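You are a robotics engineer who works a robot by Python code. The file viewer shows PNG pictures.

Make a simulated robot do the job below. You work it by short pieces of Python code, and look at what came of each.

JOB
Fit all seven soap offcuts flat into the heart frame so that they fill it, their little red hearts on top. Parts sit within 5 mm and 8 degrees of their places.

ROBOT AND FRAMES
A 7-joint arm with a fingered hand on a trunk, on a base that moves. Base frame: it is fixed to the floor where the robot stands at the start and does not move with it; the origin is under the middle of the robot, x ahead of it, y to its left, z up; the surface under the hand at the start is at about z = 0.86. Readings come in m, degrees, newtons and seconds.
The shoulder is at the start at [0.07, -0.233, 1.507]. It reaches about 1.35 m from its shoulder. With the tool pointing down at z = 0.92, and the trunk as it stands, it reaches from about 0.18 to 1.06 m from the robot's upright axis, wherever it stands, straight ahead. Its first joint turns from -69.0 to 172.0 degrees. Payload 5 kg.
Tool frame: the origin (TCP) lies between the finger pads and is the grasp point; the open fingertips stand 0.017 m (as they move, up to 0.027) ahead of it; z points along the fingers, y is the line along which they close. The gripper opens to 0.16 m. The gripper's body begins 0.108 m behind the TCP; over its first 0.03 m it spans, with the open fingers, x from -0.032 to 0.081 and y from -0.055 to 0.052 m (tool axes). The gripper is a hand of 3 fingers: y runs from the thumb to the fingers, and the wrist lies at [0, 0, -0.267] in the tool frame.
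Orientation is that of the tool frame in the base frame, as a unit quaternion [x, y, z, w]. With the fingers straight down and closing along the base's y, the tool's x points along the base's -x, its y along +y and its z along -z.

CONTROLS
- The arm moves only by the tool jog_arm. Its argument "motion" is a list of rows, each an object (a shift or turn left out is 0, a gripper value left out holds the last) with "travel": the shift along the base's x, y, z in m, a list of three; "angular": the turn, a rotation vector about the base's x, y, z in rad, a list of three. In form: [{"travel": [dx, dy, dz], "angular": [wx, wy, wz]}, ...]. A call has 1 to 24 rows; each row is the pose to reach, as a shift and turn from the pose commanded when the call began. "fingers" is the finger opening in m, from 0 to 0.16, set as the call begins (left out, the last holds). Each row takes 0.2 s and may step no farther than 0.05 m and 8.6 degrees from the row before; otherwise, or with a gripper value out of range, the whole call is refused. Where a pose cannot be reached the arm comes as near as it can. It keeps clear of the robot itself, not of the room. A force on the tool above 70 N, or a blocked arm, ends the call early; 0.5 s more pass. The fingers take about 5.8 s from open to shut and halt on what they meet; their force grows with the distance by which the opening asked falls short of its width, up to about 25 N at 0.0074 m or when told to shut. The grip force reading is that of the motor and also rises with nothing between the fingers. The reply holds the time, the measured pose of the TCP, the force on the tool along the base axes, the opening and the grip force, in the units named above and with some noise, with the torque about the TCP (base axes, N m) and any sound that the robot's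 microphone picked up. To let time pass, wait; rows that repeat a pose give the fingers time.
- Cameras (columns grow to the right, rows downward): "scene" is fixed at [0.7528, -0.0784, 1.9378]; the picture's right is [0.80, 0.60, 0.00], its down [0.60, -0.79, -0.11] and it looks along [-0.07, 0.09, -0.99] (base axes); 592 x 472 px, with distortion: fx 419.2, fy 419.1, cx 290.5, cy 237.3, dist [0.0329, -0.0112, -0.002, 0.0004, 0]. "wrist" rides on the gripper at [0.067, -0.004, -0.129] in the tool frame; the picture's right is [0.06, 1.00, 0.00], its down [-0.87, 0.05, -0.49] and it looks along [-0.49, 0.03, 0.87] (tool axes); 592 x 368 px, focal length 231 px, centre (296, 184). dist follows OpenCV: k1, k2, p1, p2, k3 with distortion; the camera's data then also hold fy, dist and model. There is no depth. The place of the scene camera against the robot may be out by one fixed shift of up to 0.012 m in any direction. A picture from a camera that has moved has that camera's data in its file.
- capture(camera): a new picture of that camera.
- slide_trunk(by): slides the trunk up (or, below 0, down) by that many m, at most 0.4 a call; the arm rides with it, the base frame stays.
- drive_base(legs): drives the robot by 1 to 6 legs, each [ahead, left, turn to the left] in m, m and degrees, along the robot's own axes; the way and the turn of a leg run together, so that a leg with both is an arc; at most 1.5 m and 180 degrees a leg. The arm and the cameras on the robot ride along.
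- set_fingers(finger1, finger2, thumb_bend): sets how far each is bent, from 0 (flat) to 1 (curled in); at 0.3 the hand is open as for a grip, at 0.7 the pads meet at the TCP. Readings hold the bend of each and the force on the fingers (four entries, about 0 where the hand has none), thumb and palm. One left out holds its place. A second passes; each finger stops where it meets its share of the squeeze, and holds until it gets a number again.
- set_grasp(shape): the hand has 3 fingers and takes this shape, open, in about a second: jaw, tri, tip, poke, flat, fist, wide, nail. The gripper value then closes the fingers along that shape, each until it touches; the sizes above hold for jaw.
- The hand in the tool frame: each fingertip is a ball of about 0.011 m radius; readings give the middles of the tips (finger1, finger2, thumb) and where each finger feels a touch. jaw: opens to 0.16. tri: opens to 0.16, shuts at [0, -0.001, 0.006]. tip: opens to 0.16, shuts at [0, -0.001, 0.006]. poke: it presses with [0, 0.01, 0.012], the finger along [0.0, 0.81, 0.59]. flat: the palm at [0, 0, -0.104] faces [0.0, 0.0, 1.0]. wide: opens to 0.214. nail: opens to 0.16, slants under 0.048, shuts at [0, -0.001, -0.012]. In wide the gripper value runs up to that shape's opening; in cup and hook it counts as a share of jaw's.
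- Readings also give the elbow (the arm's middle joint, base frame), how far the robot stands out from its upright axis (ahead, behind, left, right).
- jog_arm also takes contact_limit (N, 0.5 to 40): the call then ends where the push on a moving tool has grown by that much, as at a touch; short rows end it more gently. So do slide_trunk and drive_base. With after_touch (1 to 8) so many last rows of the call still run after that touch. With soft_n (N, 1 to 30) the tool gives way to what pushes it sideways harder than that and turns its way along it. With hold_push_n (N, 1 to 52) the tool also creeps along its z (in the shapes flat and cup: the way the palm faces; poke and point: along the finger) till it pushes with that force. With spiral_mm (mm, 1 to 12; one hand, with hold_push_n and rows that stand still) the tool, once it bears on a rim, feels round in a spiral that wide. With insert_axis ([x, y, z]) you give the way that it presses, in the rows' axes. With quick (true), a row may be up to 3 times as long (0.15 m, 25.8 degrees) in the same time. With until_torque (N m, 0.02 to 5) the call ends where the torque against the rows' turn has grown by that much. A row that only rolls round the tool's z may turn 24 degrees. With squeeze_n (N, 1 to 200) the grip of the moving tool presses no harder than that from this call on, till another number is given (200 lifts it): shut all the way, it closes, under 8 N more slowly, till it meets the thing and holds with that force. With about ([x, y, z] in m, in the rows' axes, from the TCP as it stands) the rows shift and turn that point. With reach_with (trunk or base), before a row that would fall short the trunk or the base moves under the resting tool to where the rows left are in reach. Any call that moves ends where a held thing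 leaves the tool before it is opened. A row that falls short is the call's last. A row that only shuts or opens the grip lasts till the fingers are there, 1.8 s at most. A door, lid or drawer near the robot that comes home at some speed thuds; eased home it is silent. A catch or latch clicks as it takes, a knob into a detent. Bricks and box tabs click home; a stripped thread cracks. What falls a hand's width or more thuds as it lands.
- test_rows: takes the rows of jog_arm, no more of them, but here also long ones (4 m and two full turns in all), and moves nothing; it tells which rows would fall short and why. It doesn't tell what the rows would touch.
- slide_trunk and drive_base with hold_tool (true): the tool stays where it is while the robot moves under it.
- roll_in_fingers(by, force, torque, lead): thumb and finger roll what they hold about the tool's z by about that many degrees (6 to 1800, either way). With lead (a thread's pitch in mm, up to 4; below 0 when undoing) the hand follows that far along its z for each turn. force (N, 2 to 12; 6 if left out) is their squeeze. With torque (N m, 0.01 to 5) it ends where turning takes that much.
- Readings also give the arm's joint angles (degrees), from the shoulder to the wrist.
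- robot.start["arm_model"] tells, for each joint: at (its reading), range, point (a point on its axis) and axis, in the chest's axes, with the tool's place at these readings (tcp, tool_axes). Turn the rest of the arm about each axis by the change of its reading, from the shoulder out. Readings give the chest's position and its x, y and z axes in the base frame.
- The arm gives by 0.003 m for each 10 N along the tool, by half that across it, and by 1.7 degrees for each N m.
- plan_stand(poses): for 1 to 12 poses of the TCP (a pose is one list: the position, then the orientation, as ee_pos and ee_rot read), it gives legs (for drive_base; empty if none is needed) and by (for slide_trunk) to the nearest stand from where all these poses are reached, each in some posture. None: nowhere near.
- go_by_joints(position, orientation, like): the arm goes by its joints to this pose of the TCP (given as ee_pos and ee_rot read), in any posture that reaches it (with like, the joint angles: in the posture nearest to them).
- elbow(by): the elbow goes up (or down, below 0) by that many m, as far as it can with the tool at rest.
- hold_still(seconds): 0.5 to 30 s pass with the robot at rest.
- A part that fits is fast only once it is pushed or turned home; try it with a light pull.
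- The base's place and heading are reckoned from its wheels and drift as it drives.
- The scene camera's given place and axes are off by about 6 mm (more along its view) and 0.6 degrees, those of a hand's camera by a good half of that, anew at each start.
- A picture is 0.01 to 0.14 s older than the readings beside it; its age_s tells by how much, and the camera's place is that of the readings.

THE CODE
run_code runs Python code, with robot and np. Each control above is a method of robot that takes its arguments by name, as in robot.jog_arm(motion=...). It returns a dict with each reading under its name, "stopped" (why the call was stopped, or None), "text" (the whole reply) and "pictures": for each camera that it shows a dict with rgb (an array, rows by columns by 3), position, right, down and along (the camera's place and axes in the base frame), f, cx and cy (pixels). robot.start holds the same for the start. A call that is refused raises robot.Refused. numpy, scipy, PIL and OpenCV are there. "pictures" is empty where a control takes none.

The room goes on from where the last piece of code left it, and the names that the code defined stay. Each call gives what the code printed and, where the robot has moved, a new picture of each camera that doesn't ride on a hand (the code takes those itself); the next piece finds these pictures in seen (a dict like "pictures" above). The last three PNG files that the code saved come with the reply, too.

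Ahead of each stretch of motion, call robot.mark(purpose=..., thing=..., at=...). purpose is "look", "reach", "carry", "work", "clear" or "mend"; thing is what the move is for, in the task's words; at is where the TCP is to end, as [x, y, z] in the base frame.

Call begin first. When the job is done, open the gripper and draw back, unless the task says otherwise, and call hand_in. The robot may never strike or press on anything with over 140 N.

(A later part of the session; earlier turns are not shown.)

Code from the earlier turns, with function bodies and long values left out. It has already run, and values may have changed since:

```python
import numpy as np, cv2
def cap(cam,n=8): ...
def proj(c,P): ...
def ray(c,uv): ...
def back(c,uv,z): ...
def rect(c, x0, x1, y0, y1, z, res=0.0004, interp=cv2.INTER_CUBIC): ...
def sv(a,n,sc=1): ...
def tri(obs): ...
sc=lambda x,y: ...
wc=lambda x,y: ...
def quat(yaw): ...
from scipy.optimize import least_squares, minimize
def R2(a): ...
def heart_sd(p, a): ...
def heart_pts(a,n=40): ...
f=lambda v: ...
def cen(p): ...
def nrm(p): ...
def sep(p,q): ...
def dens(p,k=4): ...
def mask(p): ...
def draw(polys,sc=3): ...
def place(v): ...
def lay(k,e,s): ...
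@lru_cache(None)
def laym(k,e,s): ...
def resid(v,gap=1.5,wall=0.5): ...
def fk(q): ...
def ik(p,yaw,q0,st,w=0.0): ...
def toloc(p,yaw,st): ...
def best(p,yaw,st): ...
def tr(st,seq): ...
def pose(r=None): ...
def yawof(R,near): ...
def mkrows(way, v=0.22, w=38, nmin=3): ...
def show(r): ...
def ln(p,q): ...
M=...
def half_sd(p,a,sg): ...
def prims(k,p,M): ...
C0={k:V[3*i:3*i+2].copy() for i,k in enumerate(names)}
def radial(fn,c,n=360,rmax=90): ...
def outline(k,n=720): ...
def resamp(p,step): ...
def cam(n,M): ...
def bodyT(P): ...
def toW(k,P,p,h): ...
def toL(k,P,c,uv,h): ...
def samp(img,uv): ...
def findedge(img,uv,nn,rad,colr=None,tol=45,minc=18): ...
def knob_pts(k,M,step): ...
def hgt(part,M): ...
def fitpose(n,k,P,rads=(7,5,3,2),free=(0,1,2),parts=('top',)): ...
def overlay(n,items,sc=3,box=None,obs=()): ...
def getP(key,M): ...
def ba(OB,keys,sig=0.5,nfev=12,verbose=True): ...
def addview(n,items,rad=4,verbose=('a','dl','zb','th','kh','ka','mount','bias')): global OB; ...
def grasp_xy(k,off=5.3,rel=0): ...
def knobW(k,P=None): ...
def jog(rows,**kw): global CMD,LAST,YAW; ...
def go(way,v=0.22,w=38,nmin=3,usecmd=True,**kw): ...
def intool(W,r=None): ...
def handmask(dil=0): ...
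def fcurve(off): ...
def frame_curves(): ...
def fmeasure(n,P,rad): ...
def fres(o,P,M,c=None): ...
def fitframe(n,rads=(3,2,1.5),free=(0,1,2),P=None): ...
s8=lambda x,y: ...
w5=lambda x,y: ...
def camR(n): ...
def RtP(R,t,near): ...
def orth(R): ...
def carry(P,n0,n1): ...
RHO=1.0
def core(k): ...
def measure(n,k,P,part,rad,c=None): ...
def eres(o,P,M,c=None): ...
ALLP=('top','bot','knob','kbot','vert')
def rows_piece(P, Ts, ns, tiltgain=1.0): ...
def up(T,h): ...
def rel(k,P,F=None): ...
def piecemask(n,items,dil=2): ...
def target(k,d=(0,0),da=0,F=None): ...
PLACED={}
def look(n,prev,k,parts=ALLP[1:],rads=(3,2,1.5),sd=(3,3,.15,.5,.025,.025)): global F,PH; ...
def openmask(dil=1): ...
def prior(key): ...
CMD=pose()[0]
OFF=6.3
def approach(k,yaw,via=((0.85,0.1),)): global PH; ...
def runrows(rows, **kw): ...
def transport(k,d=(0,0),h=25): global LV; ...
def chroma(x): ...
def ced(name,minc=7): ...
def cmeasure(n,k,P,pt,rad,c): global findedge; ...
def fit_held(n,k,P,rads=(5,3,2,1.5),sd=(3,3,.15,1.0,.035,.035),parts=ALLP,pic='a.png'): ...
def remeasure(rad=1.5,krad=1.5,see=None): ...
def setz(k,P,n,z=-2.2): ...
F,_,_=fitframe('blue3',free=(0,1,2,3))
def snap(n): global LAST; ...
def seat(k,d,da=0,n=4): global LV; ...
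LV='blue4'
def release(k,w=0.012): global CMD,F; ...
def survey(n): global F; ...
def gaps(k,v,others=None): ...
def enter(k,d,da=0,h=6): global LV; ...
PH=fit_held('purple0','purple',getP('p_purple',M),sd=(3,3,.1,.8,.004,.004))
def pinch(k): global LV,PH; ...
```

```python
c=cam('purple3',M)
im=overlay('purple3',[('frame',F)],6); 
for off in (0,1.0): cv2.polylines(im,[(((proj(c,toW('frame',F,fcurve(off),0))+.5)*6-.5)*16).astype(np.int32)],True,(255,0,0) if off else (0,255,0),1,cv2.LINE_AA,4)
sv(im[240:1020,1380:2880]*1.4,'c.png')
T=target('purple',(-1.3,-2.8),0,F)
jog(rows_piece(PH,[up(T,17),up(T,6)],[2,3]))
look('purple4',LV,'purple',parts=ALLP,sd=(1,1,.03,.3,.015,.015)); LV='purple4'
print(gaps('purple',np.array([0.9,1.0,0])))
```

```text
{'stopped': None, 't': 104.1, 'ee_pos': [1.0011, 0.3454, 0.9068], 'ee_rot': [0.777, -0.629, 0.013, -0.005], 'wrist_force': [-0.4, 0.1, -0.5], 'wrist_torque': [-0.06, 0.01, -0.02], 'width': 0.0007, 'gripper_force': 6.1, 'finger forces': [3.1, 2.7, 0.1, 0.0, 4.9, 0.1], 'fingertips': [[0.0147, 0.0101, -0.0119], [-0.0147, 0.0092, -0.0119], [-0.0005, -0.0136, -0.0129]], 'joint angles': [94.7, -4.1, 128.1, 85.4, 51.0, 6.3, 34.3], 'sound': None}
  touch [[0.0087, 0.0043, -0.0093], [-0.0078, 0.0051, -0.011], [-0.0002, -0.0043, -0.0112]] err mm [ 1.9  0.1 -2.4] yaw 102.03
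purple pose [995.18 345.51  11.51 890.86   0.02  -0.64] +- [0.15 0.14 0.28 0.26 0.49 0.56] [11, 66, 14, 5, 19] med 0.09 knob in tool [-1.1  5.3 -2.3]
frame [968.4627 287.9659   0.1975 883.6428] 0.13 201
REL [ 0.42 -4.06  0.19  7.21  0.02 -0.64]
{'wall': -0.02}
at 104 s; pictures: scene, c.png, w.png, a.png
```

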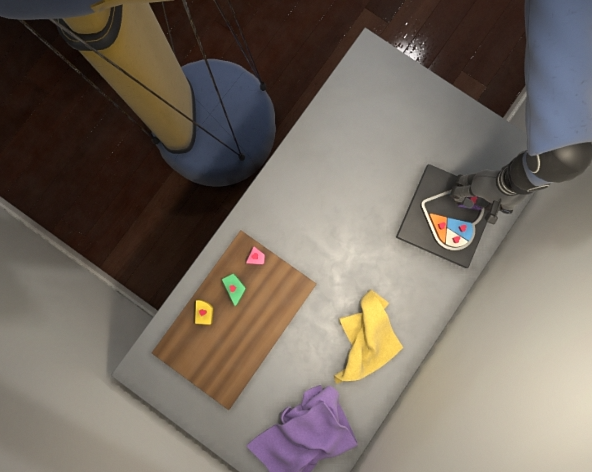

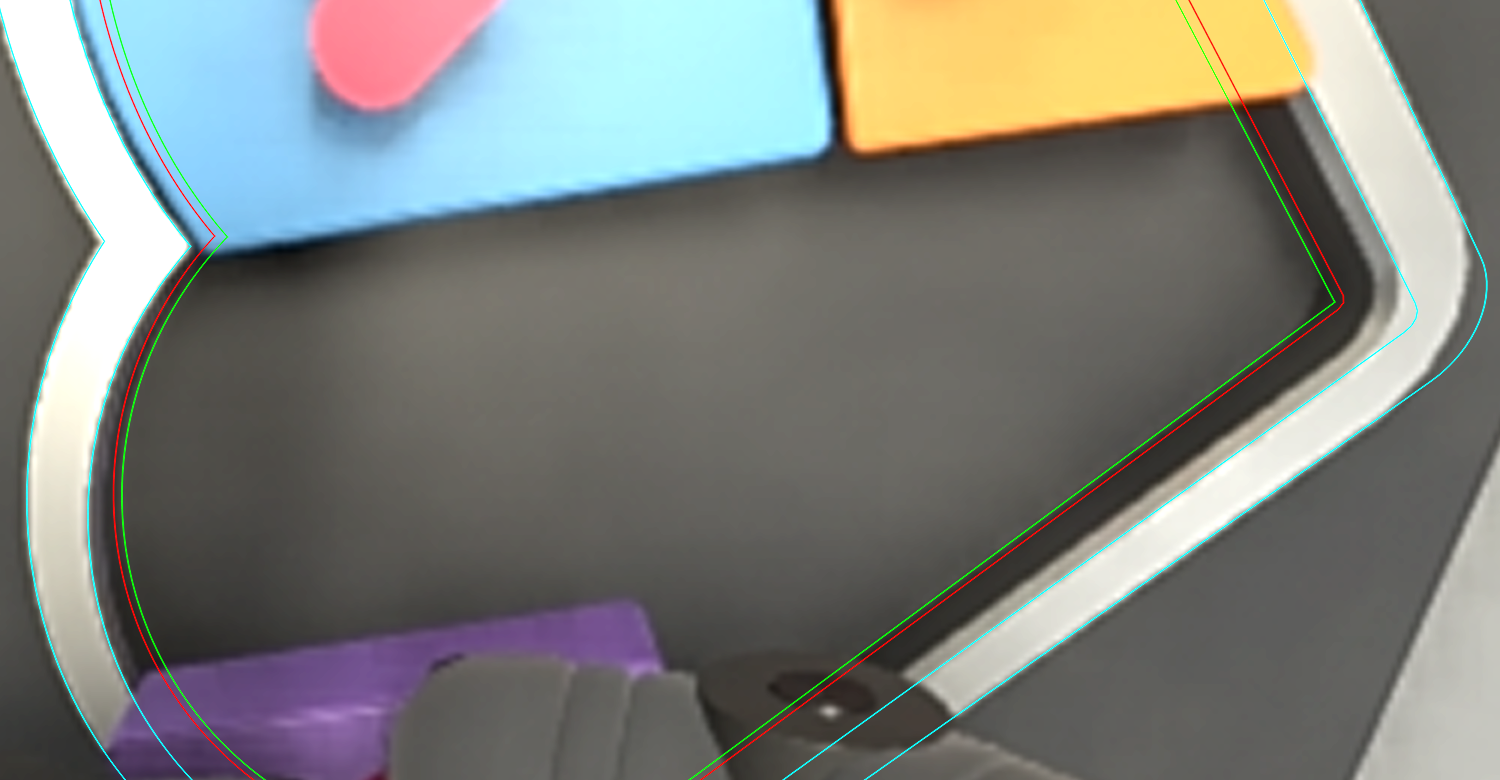

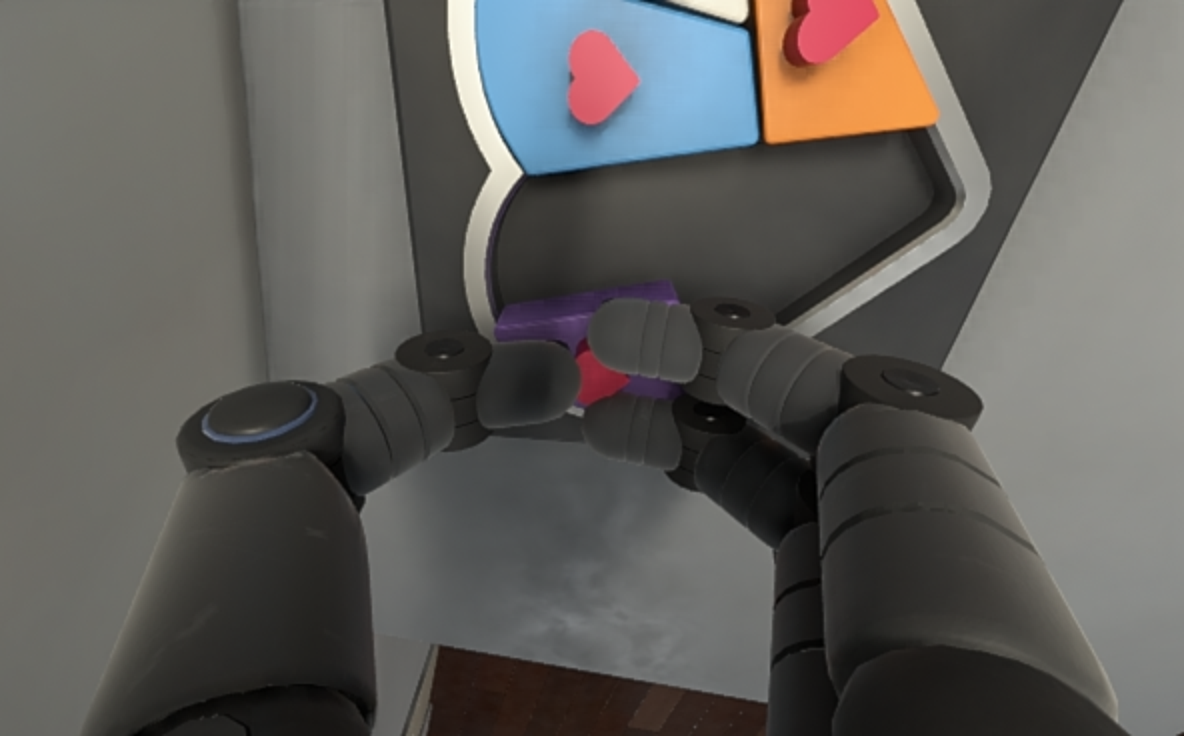

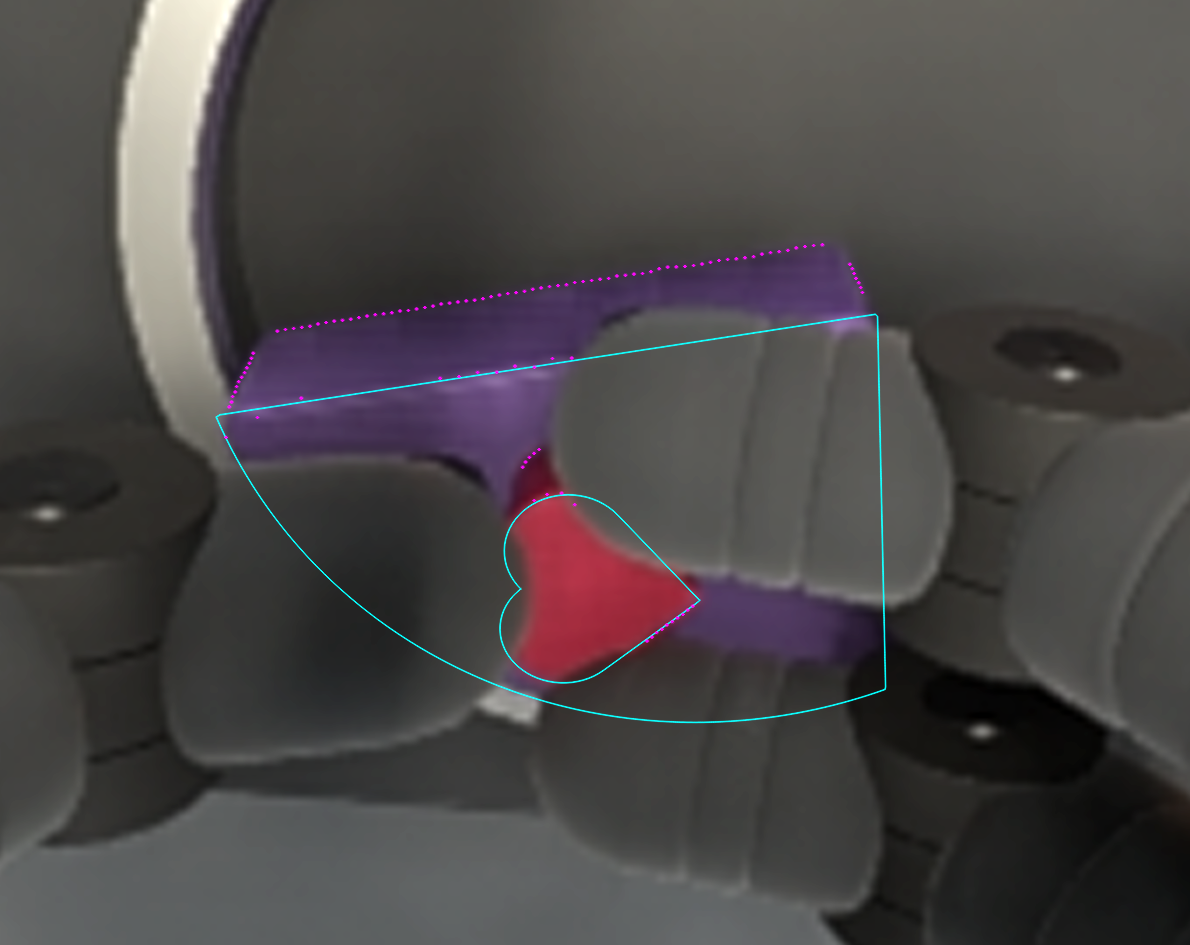

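```python
WALL=0.5
seat('purple',(0.7,0.8))
```

```text
{'stopped': "stopped in row 8: the force on the tool changed by as much as was asked; the commanded pose now lies on the row's line, as far along as the tool got", 't': 106.2, 'ee_pos': [1.0002, 0.3501, 0.8995], 'ee_rot': [0.777, -0.629, 0.013, -0.005], 'wrist_force': [-0.2, 1.0, 0.3], 'wrist_torque': [0.01, -0.03, 0.0], 'width': 0.0007, 'gripper_force': 5.7, 'finger forces': [3.3, 3.4, 0.0, 0.1, 4.5, 0.0], 'fingertips': [[0.0147, 0.0101, -0.0119], [-0.0147, 0.0092, -0.0119], [-0.0005, -0.0136, -0.0129]], 'joint angles': [94.1, -4.2, 128.4, 84.8, 50.6, 6.1, 34.8], 'sound': None}
  touch [[0.0081, 0.0049, -0.009], [-0.0097, 0.0049, -0.0098], [-0.0005, -0.0035, -0.0104]] err mm [0. 0. 0.] yaw 102.03
purple pose [996.06 349.2   11.09 882.26   0.45  -0.52] +- [0.24 0.32 0.51 0.27 0.7  0.74] [21, 14, 4, 10] med 0.12 knob in tool [-1.2  5.5 -2.2]
frame [970.4052 286.6327   0.1965 882.8141] 0.14 204
REL [ 0.31  1.11 -0.16 -0.55  0.45 -0.52]
at 106 s; pictures: scene, w.png, a.png
```

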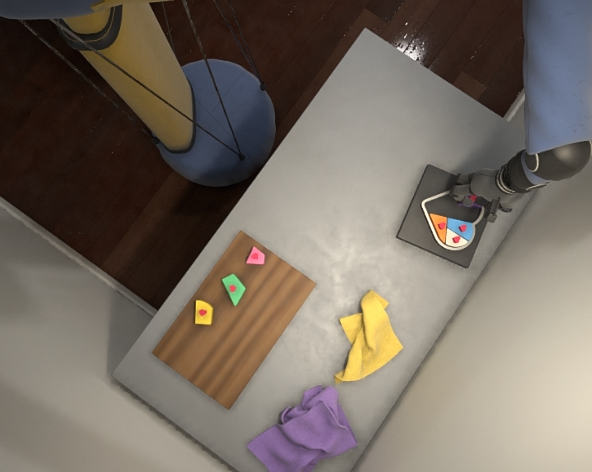

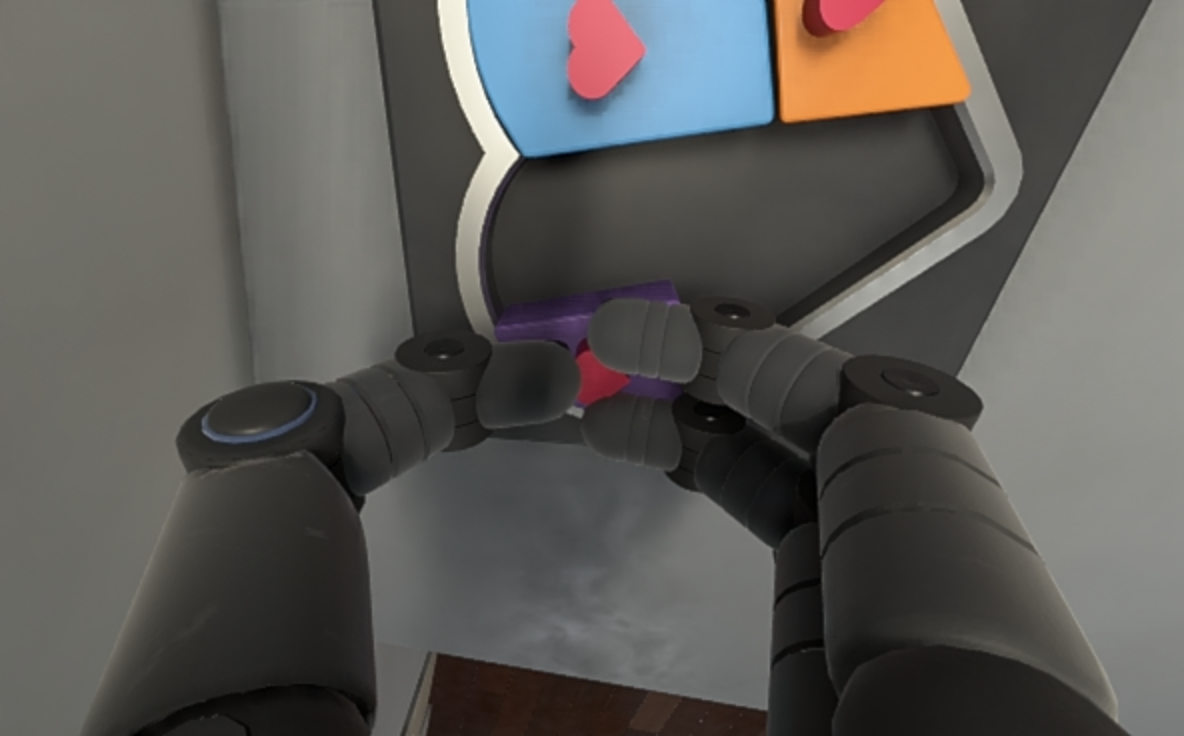

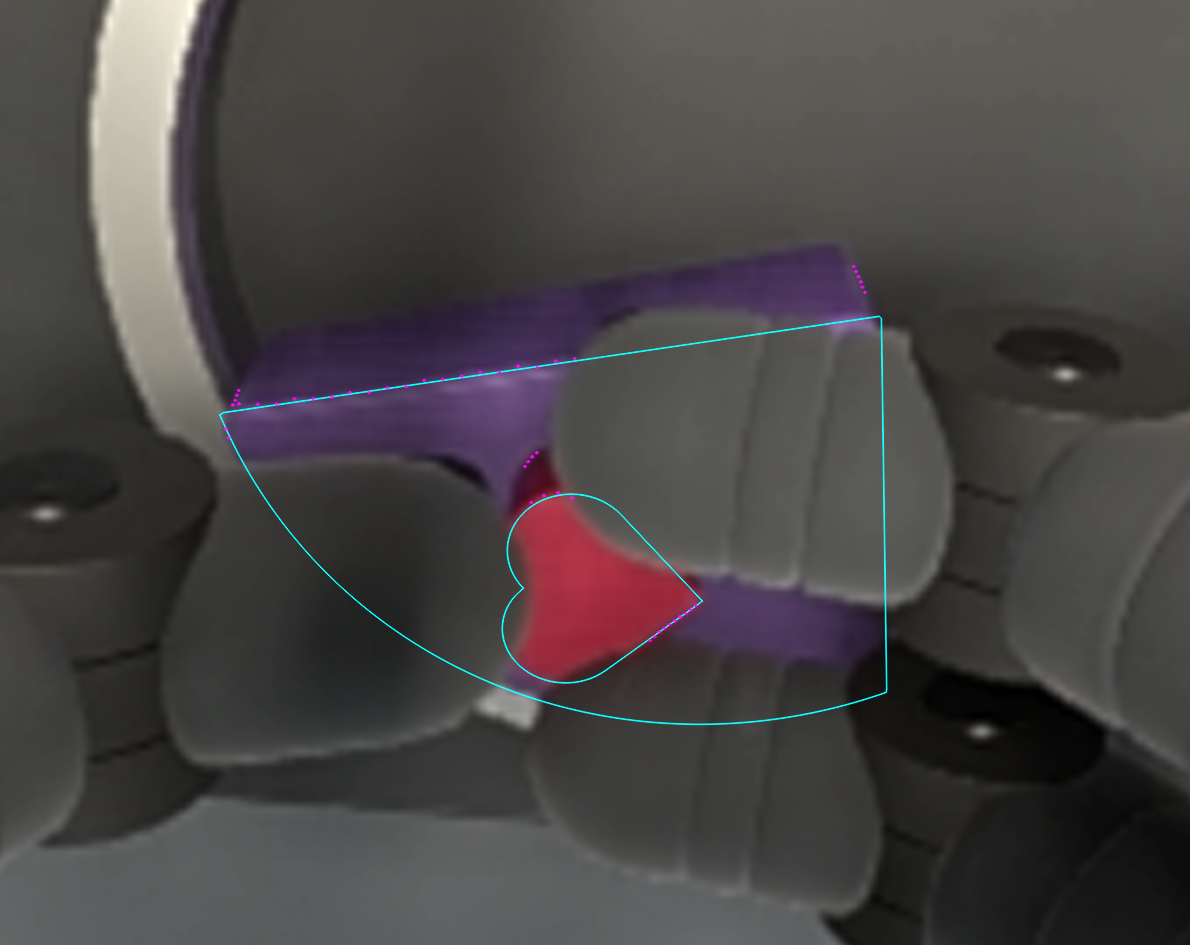

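```python
def release(k,w=0.012):
    global F,CMD
    p=pose()[0]; robot.mark(purpose='clear',thing=k+' soap offcut',at=[float(p[0]),float(p[1]),0.945]); h=0.945-p[2]
    jog([{'travel':[0,0,z]} for z in (0,0.0005,0.004,0.012,0.026,h-.005,h)],fingers=w)
    n=k+'6'; c=snap(n); c['mask']=openmask()|(handmask(0) if w<0.016 else 0); PLACED[k]=rel(k,PH,F)[:3]
    survey(n)
release('purple',0.018)
```

```text
{'stopped': None, 't': 108.8, 'ee_pos': [1.0016, 0.351, 0.9458], 'ee_rot': [0.778, -0.628, 0.014, -0.007], 'wrist_force': [-0.2, 0.2, -0.7], 'wrist_torque': [-0.05, -0.03, 0.02], 'width': 0.0187, 'gripper_force': 0.0, 'finger forces': [0.0, 0.1, 0.0, 0.0, 0.0, 0.1], 'fingertips': [[0.0152, 0.0201, -0.0119], [-0.0149, 0.0199, -0.012], [0.0004, -0.0209, -0.0133]], 'joint angles': [97.2, -5.4, 126.6, 87.6, 52.6, 7.3, 33.8], 'sound': None}
  touch None err mm [1.4 0.9 0.7] yaw 102.19
frame [969.2061 287.1918   0.1973 884.2162] 0.1 224
   ==> white [ 0.64 -0.92  0.35  0.    0.    0.  ]
blue pose [1016.42  272.     12.92  884.78    0.06    0.06] +- [0.09 0.08 0.17 0.25 0.17 0.17] [118, 56, 0] med 0.21 knob in tool [76.6  2.2 42.8]
   ==> blue [ 0.64 -0.29  1.62  0.57  0.06  0.06]
orange pose [967.77 249.92  11.42 884.     0.05  -0.11] +- [0.12 0.09 0.21 0.26 0.17 0.16] [86, 31, 3] med 0.12 knob in tool [91.3 51.1 42.4]
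   ==> orange [ 0.28 -1.22  0.12 -0.22  0.05 -0.11]
purple pose [995.29 349.13  11.39 883.99   0.01  -0.02] +- [0.11 0.14 0.31 0.25 0.16 0.17] [94, 50, 7] med 0.1 knob in tool [-1.4  5.5 42.5]
   ==> purple [ 0.65  0.37  0.09 -0.23  0.01 -0.02]
at 109 s; pictures: scene, w.png, a.png
```

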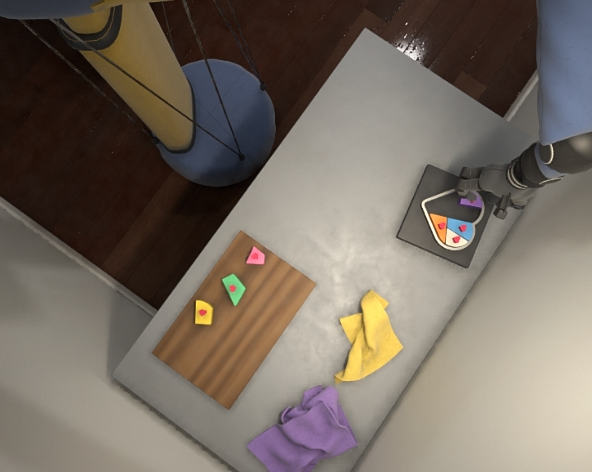

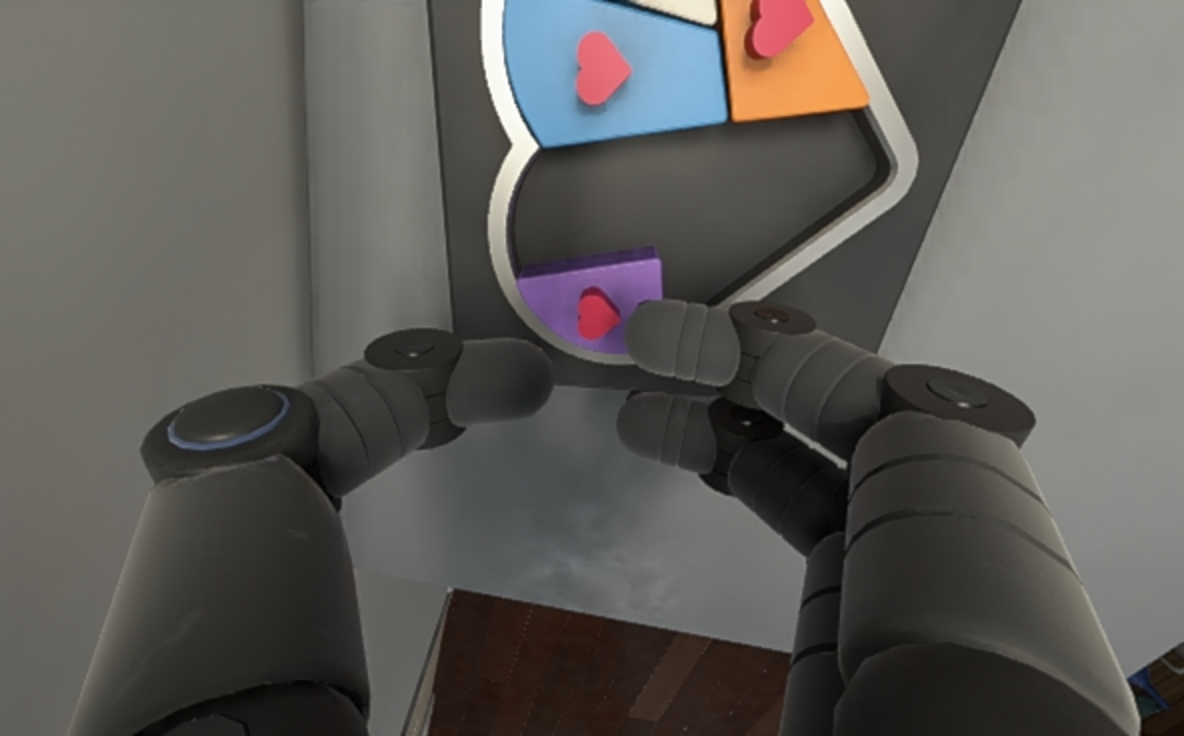

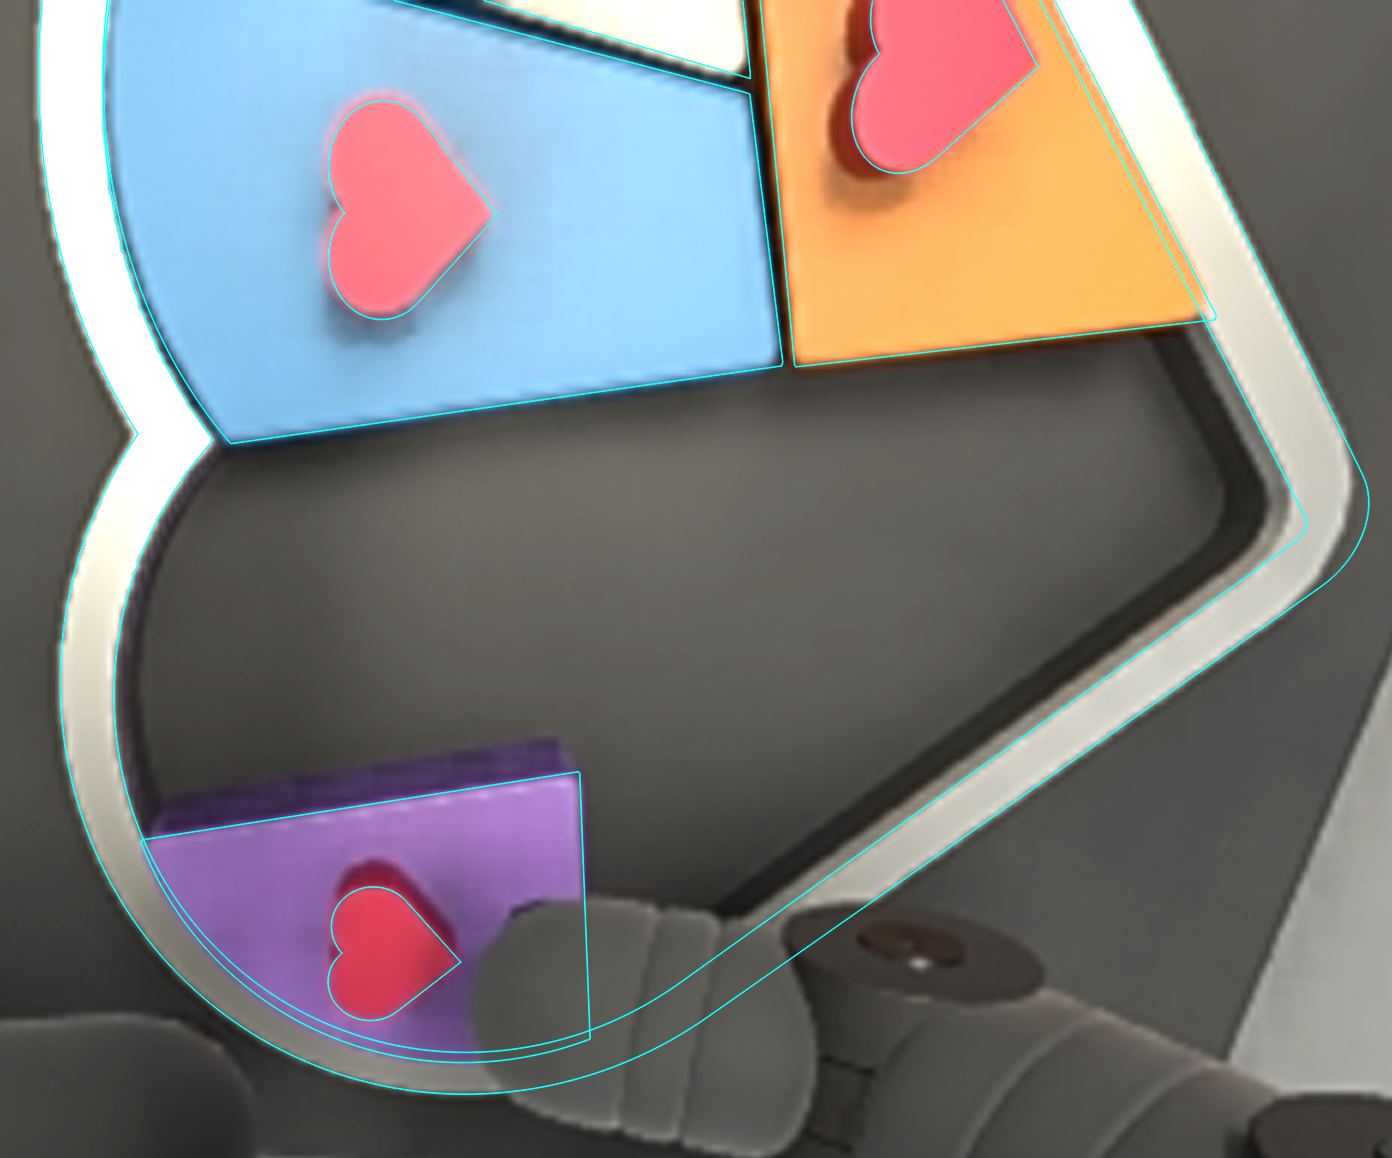

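```python
def bestpose(k,x0=(0,0,0),fixx=None):
    q0=resamp(core(k),1.0)
    def gg(v):
        q=(q0-C0[k])@R2(np.radians(v[2])).T+C0[k]+v[:2]
        return [WALL-RHO-heart_sd(q,M['a'][0]).max()]+[prims(j,(q-C0[j]-w[:2])@R2(np.radians(w[2]))+C0[j],M).max(0).min()-RHO for j,w in PLACED.items() if j!=k]
    r=minimize(lambda v:np.log(np.exp(-6*np.array(gg(v))).sum())+(0 if fixx is None else (v[0]-fixx)**2*3),x0,method='Nelder-Mead',options={'initial_simplex':np.array(x0)+np.vstack([np.zeros(3),np.eye(3)])})
    return r.x.round(2),gaps(k,r.x)
for fx in (1,-2,-4): print(bestpose('yellow',fixx=fx))
approach('yellow',202)
PH=fit_held('yellow0','yellow',getP('p_yellow',M),sd=(3,3,.1,.8,.004,.004))
```

```text
(array([0.34, 0.16, 0.72]), {'wall': 0.96, 'blue': 1.33, 'purple': 1.16})
(array([-1.98, -0.22,  0.09]), {'wall': 2.45, 'blue': 1.3, 'purple': 1.3})
(array([-3.98, -0.66,  0.09]), {'wall': 3.64, 'blue': 1.26, 'purple': 1.26})
{'stopped': None, 't': 113.7, 'ee_pos': [0.6146, -0.2643, 0.9063], 'ee_rot': [0.982, 0.186, -0.001, 0.001], 'wrist_force': [-0.5, -0.5, 0.0], 'wrist_torque': [-0.02, -0.04, -0.01], 'width': 0.0187, 'gripper_force': 0.1, 'finger forces': [0.0, 0.0, 0.0, 0.0, 0.1, 0.0], 'fingertips': [[0.0152, 0.0201, -0.0119], [-0.0149, 0.0199, -0.012], [0.0004, -0.0209, -0.0133]], 'joint angles': [82.4, 43.0, 120.9, 112.7, 67.9, -15.1, -136.9], 'sound': None}
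  touch None err mm [0.7 2.7 3.3] yaw 201.45
[ 615.9157 -273.2791   -4.3476] [ 615.2095 -273.2899   -4.3365] 0.12990644122674724 knob in tool [-0.6994  8.543  14.9891]
yellow pose [ 615.46 -273.47 -248.63  868.07    0.05    0.02] +- [0.12 0.1  0.23 0.26 0.19 0.19] [68, 48, 36, 13, 16] med 0.09 knob in tool [-1.2  8.6 15.9]
at 114 s; pictures: scene, w.png, a.png
```

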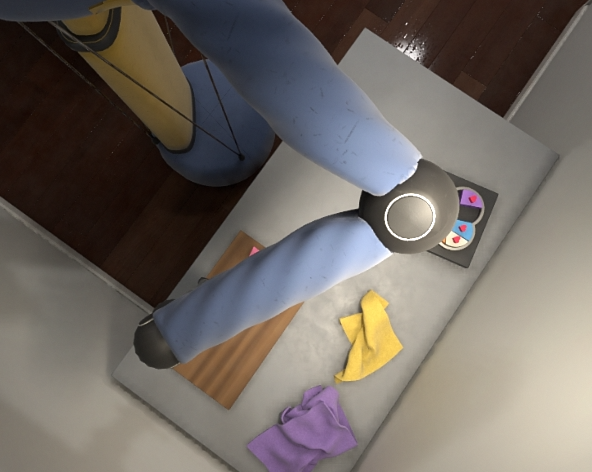

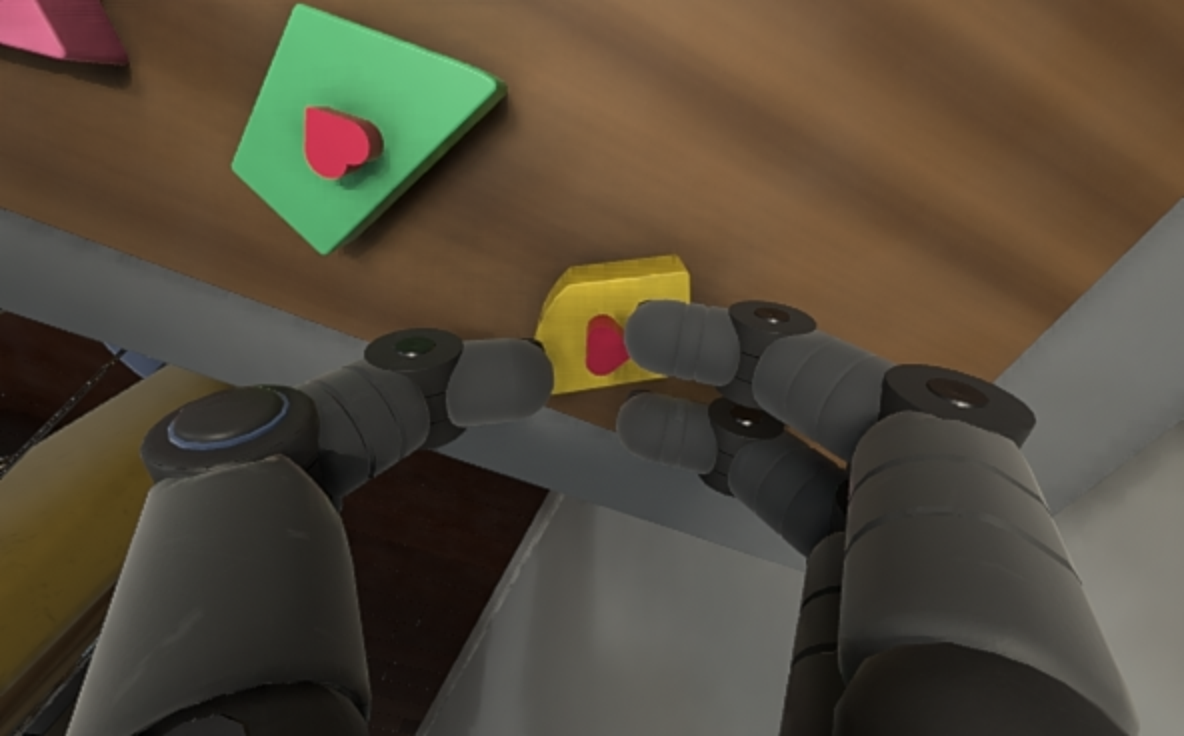

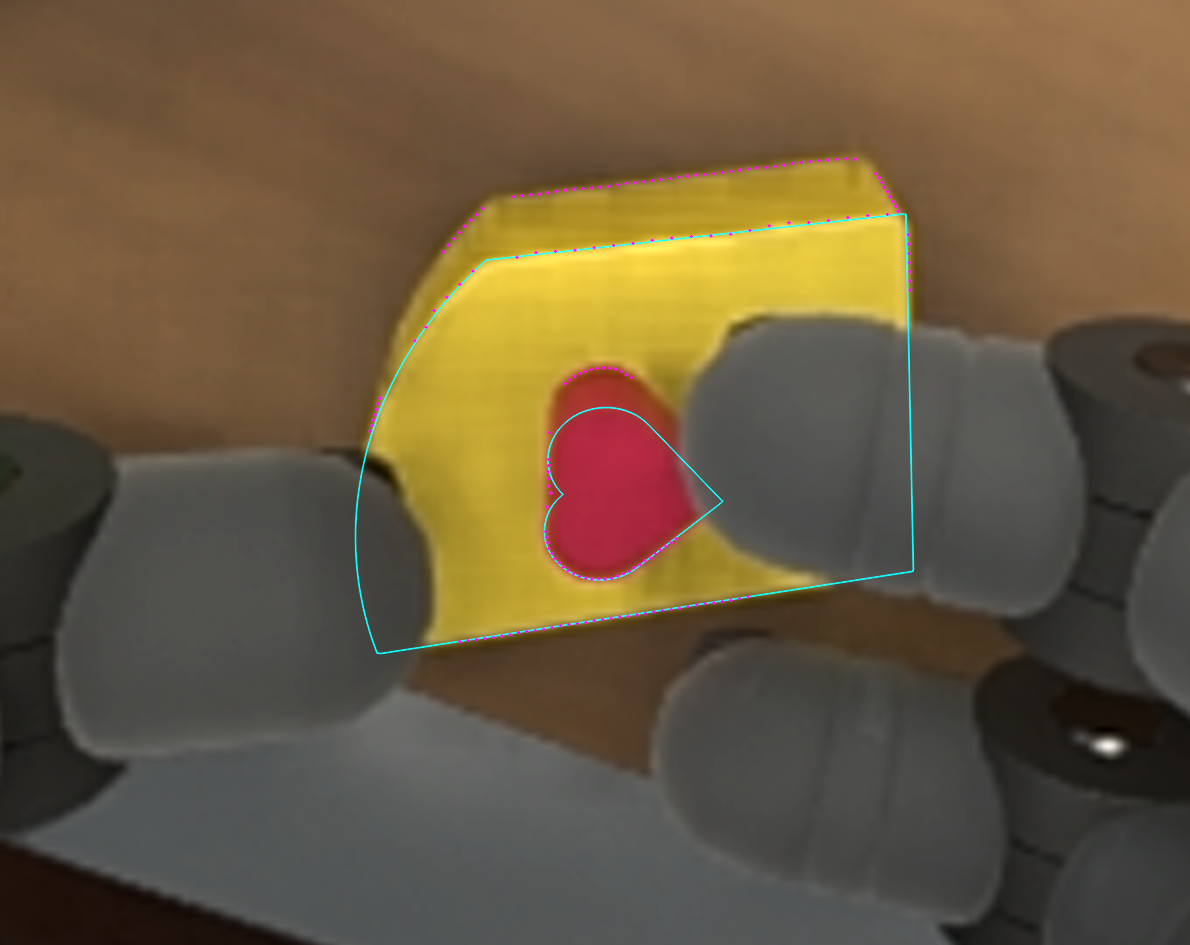

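```python
pinch('yellow')
```

```text
trim [ 0.0892 -1.6644] 0.017927815575448203
{'stopped': "stopped in row 7: the force on the tool changed by as much as was asked; the commanded pose now lies on the row's line, as far along as the tool got", 't': 115.6, 'ee_pos': [0.6154, -0.2688, 0.8866], 'ee_rot': [0.982, 0.186, -0.001, 0.001], 'wrist_force': [-0.6, -0.5, 1.7], 'wrist_torque': [-0.01, 0.01, -0.03], 'width': 0.0183, 'gripper_force': 0.0, 'finger forces': [0.2, 0.3, 0.0, 0.1, 0.9, 0.1], 'fingertips': [[0.0152, 0.0201, -0.0119], [-0.0158, 0.019, -0.0119], [0.0004, -0.0209, -0.0133]], 'joint angles': [81.0, 43.5, 123.2, 111.1, 66.6, -15.9, -135.9], 'sound': None}
  touch [None, [-0.0151, 0.0191, -0.0004], [-0.0005, -0.0207, -0.0004]] err mm [0. 0. 0.] yaw 201.45
{'stopped': None, 't': 117.1, 'ee_pos': [0.6155, -0.2688, 0.8863], 'ee_rot': [0.982, 0.186, -0.001, 0.001], 'wrist_force': [0.4, -0.3, -0.1], 'wrist_torque': [-0.05, 0.0, 0.01], 'width': 0.0029, 'gripper_force': 6.3, 'finger forces': [2.1, 1.6, 0.0, 0.0, 2.9, 0.0], 'fingertips': [[0.0151, 0.0115, -0.0121], [-0.0151, 0.0101, -0.0121], [0.0003, -0.0141, -0.0133]], 'joint angles': [81.0, 43.5, 123.3, 111.1, 66.6, -15.9, -135.9], 'sound': None}
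  touch [[0.0099, 0.0045, -0.0069], [-0.009, 0.0063, -0.0096], [0.0, -0.0037, -0.0106]] err mm [0. 0. 0.] yaw 201.45
yellow pose [ 615.02 -272.48 -247.33  869.44    0.5     0.14] +- [0.17 0.18 0.34 0.59 0.44 0.45] [18, 56, 8, 7, 11] med 0.11 knob in tool [-0.6  5.6 -1.9]
at 117 s; pictures: scene, w.png, a.png
```

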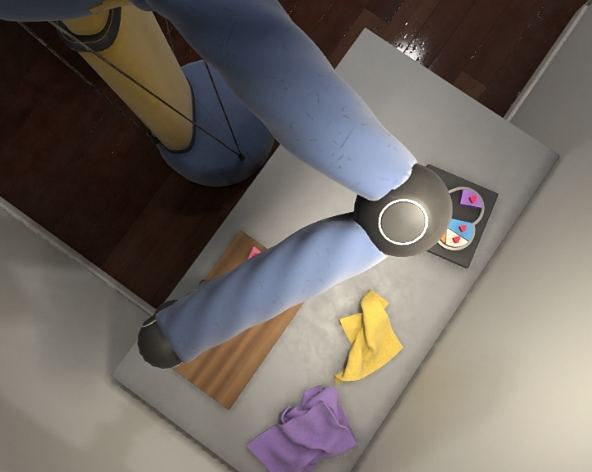

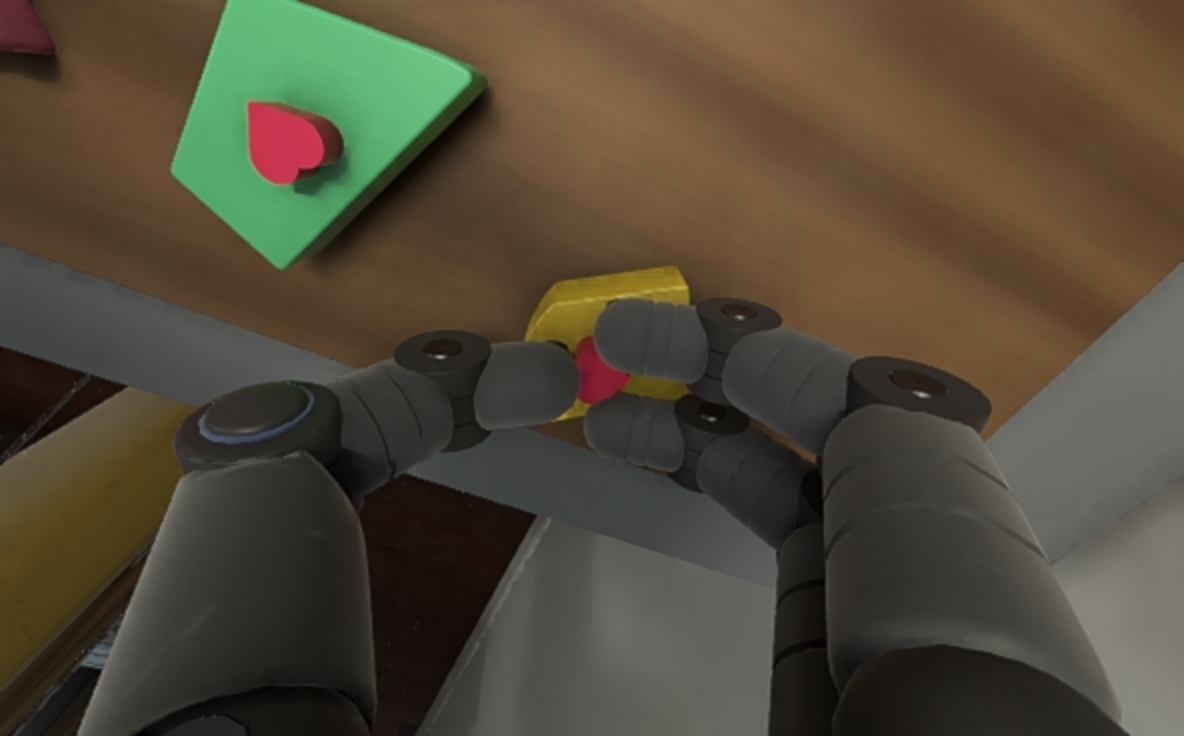

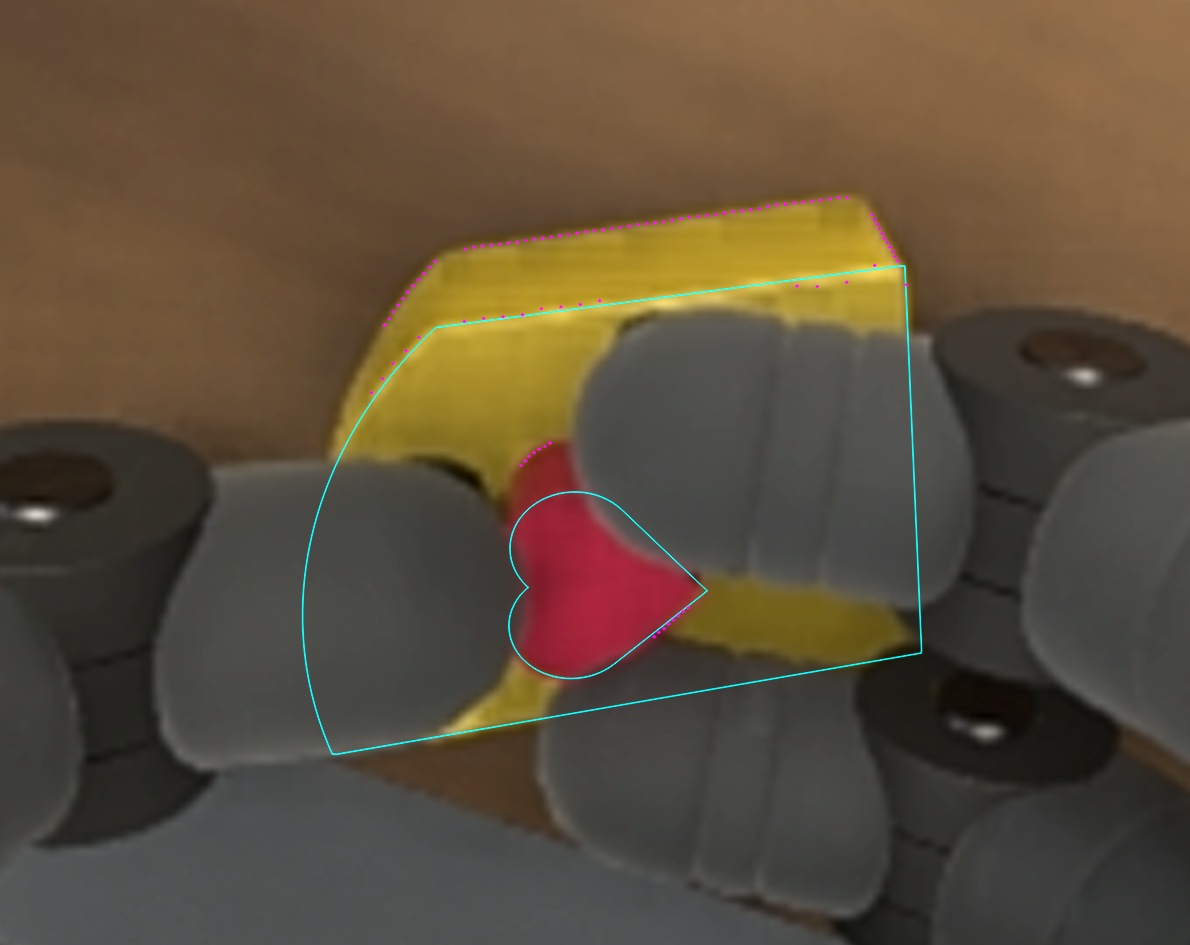

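```python
transport('yellow',(-2,-0.2),h=28)
```

```text
{'stopped': None, 't': 122.9, 'ee_pos': [1.0139, 0.3151, 0.9284], 'ee_rot': [0.768, -0.641, 0.0, 0.0], 'wrist_force': [0.5, 0.0, -0.5], 'wrist_torque': [-0.03, 0.0, -0.05], 'width': 0.0016, 'gripper_force': 6.0, 'finger forces': [3.1, 2.1, 0.1, 0.0, 5.0, 0.2], 'fingertips': [[0.0151, 0.0115, -0.0121], [-0.0153, 0.0094, -0.012], [-0.0007, -0.0132, -0.0136]], 'joint angles': [97.8, 0.4, 130.2, 85.1, 50.3, 10.6, 32.0], 'sound': None}
  touch [[0.0083, 0.0039, -0.007], [-0.007, 0.0047, -0.012], [-0.0001, -0.0052, -0.0109]] err mm [-1.6  2.3  0.1] yaw 100.3
yellow pose [1007.94  315.63   12.39  910.73    1.52   -1.56] +- [0.17 0.2  0.35 0.56 0.52 0.7 ] [22, 56, 15, 0, 10] med 0.06 knob in tool [-0.4  5.4 -2.3]
frame [969.5644 287.2475   0.1978 882.6626] 0.11 172
REL [-3.24 -0.35  1.05 28.07  1.52 -1.56]
at 123 s; pictures: scene, w.png, a.png
```

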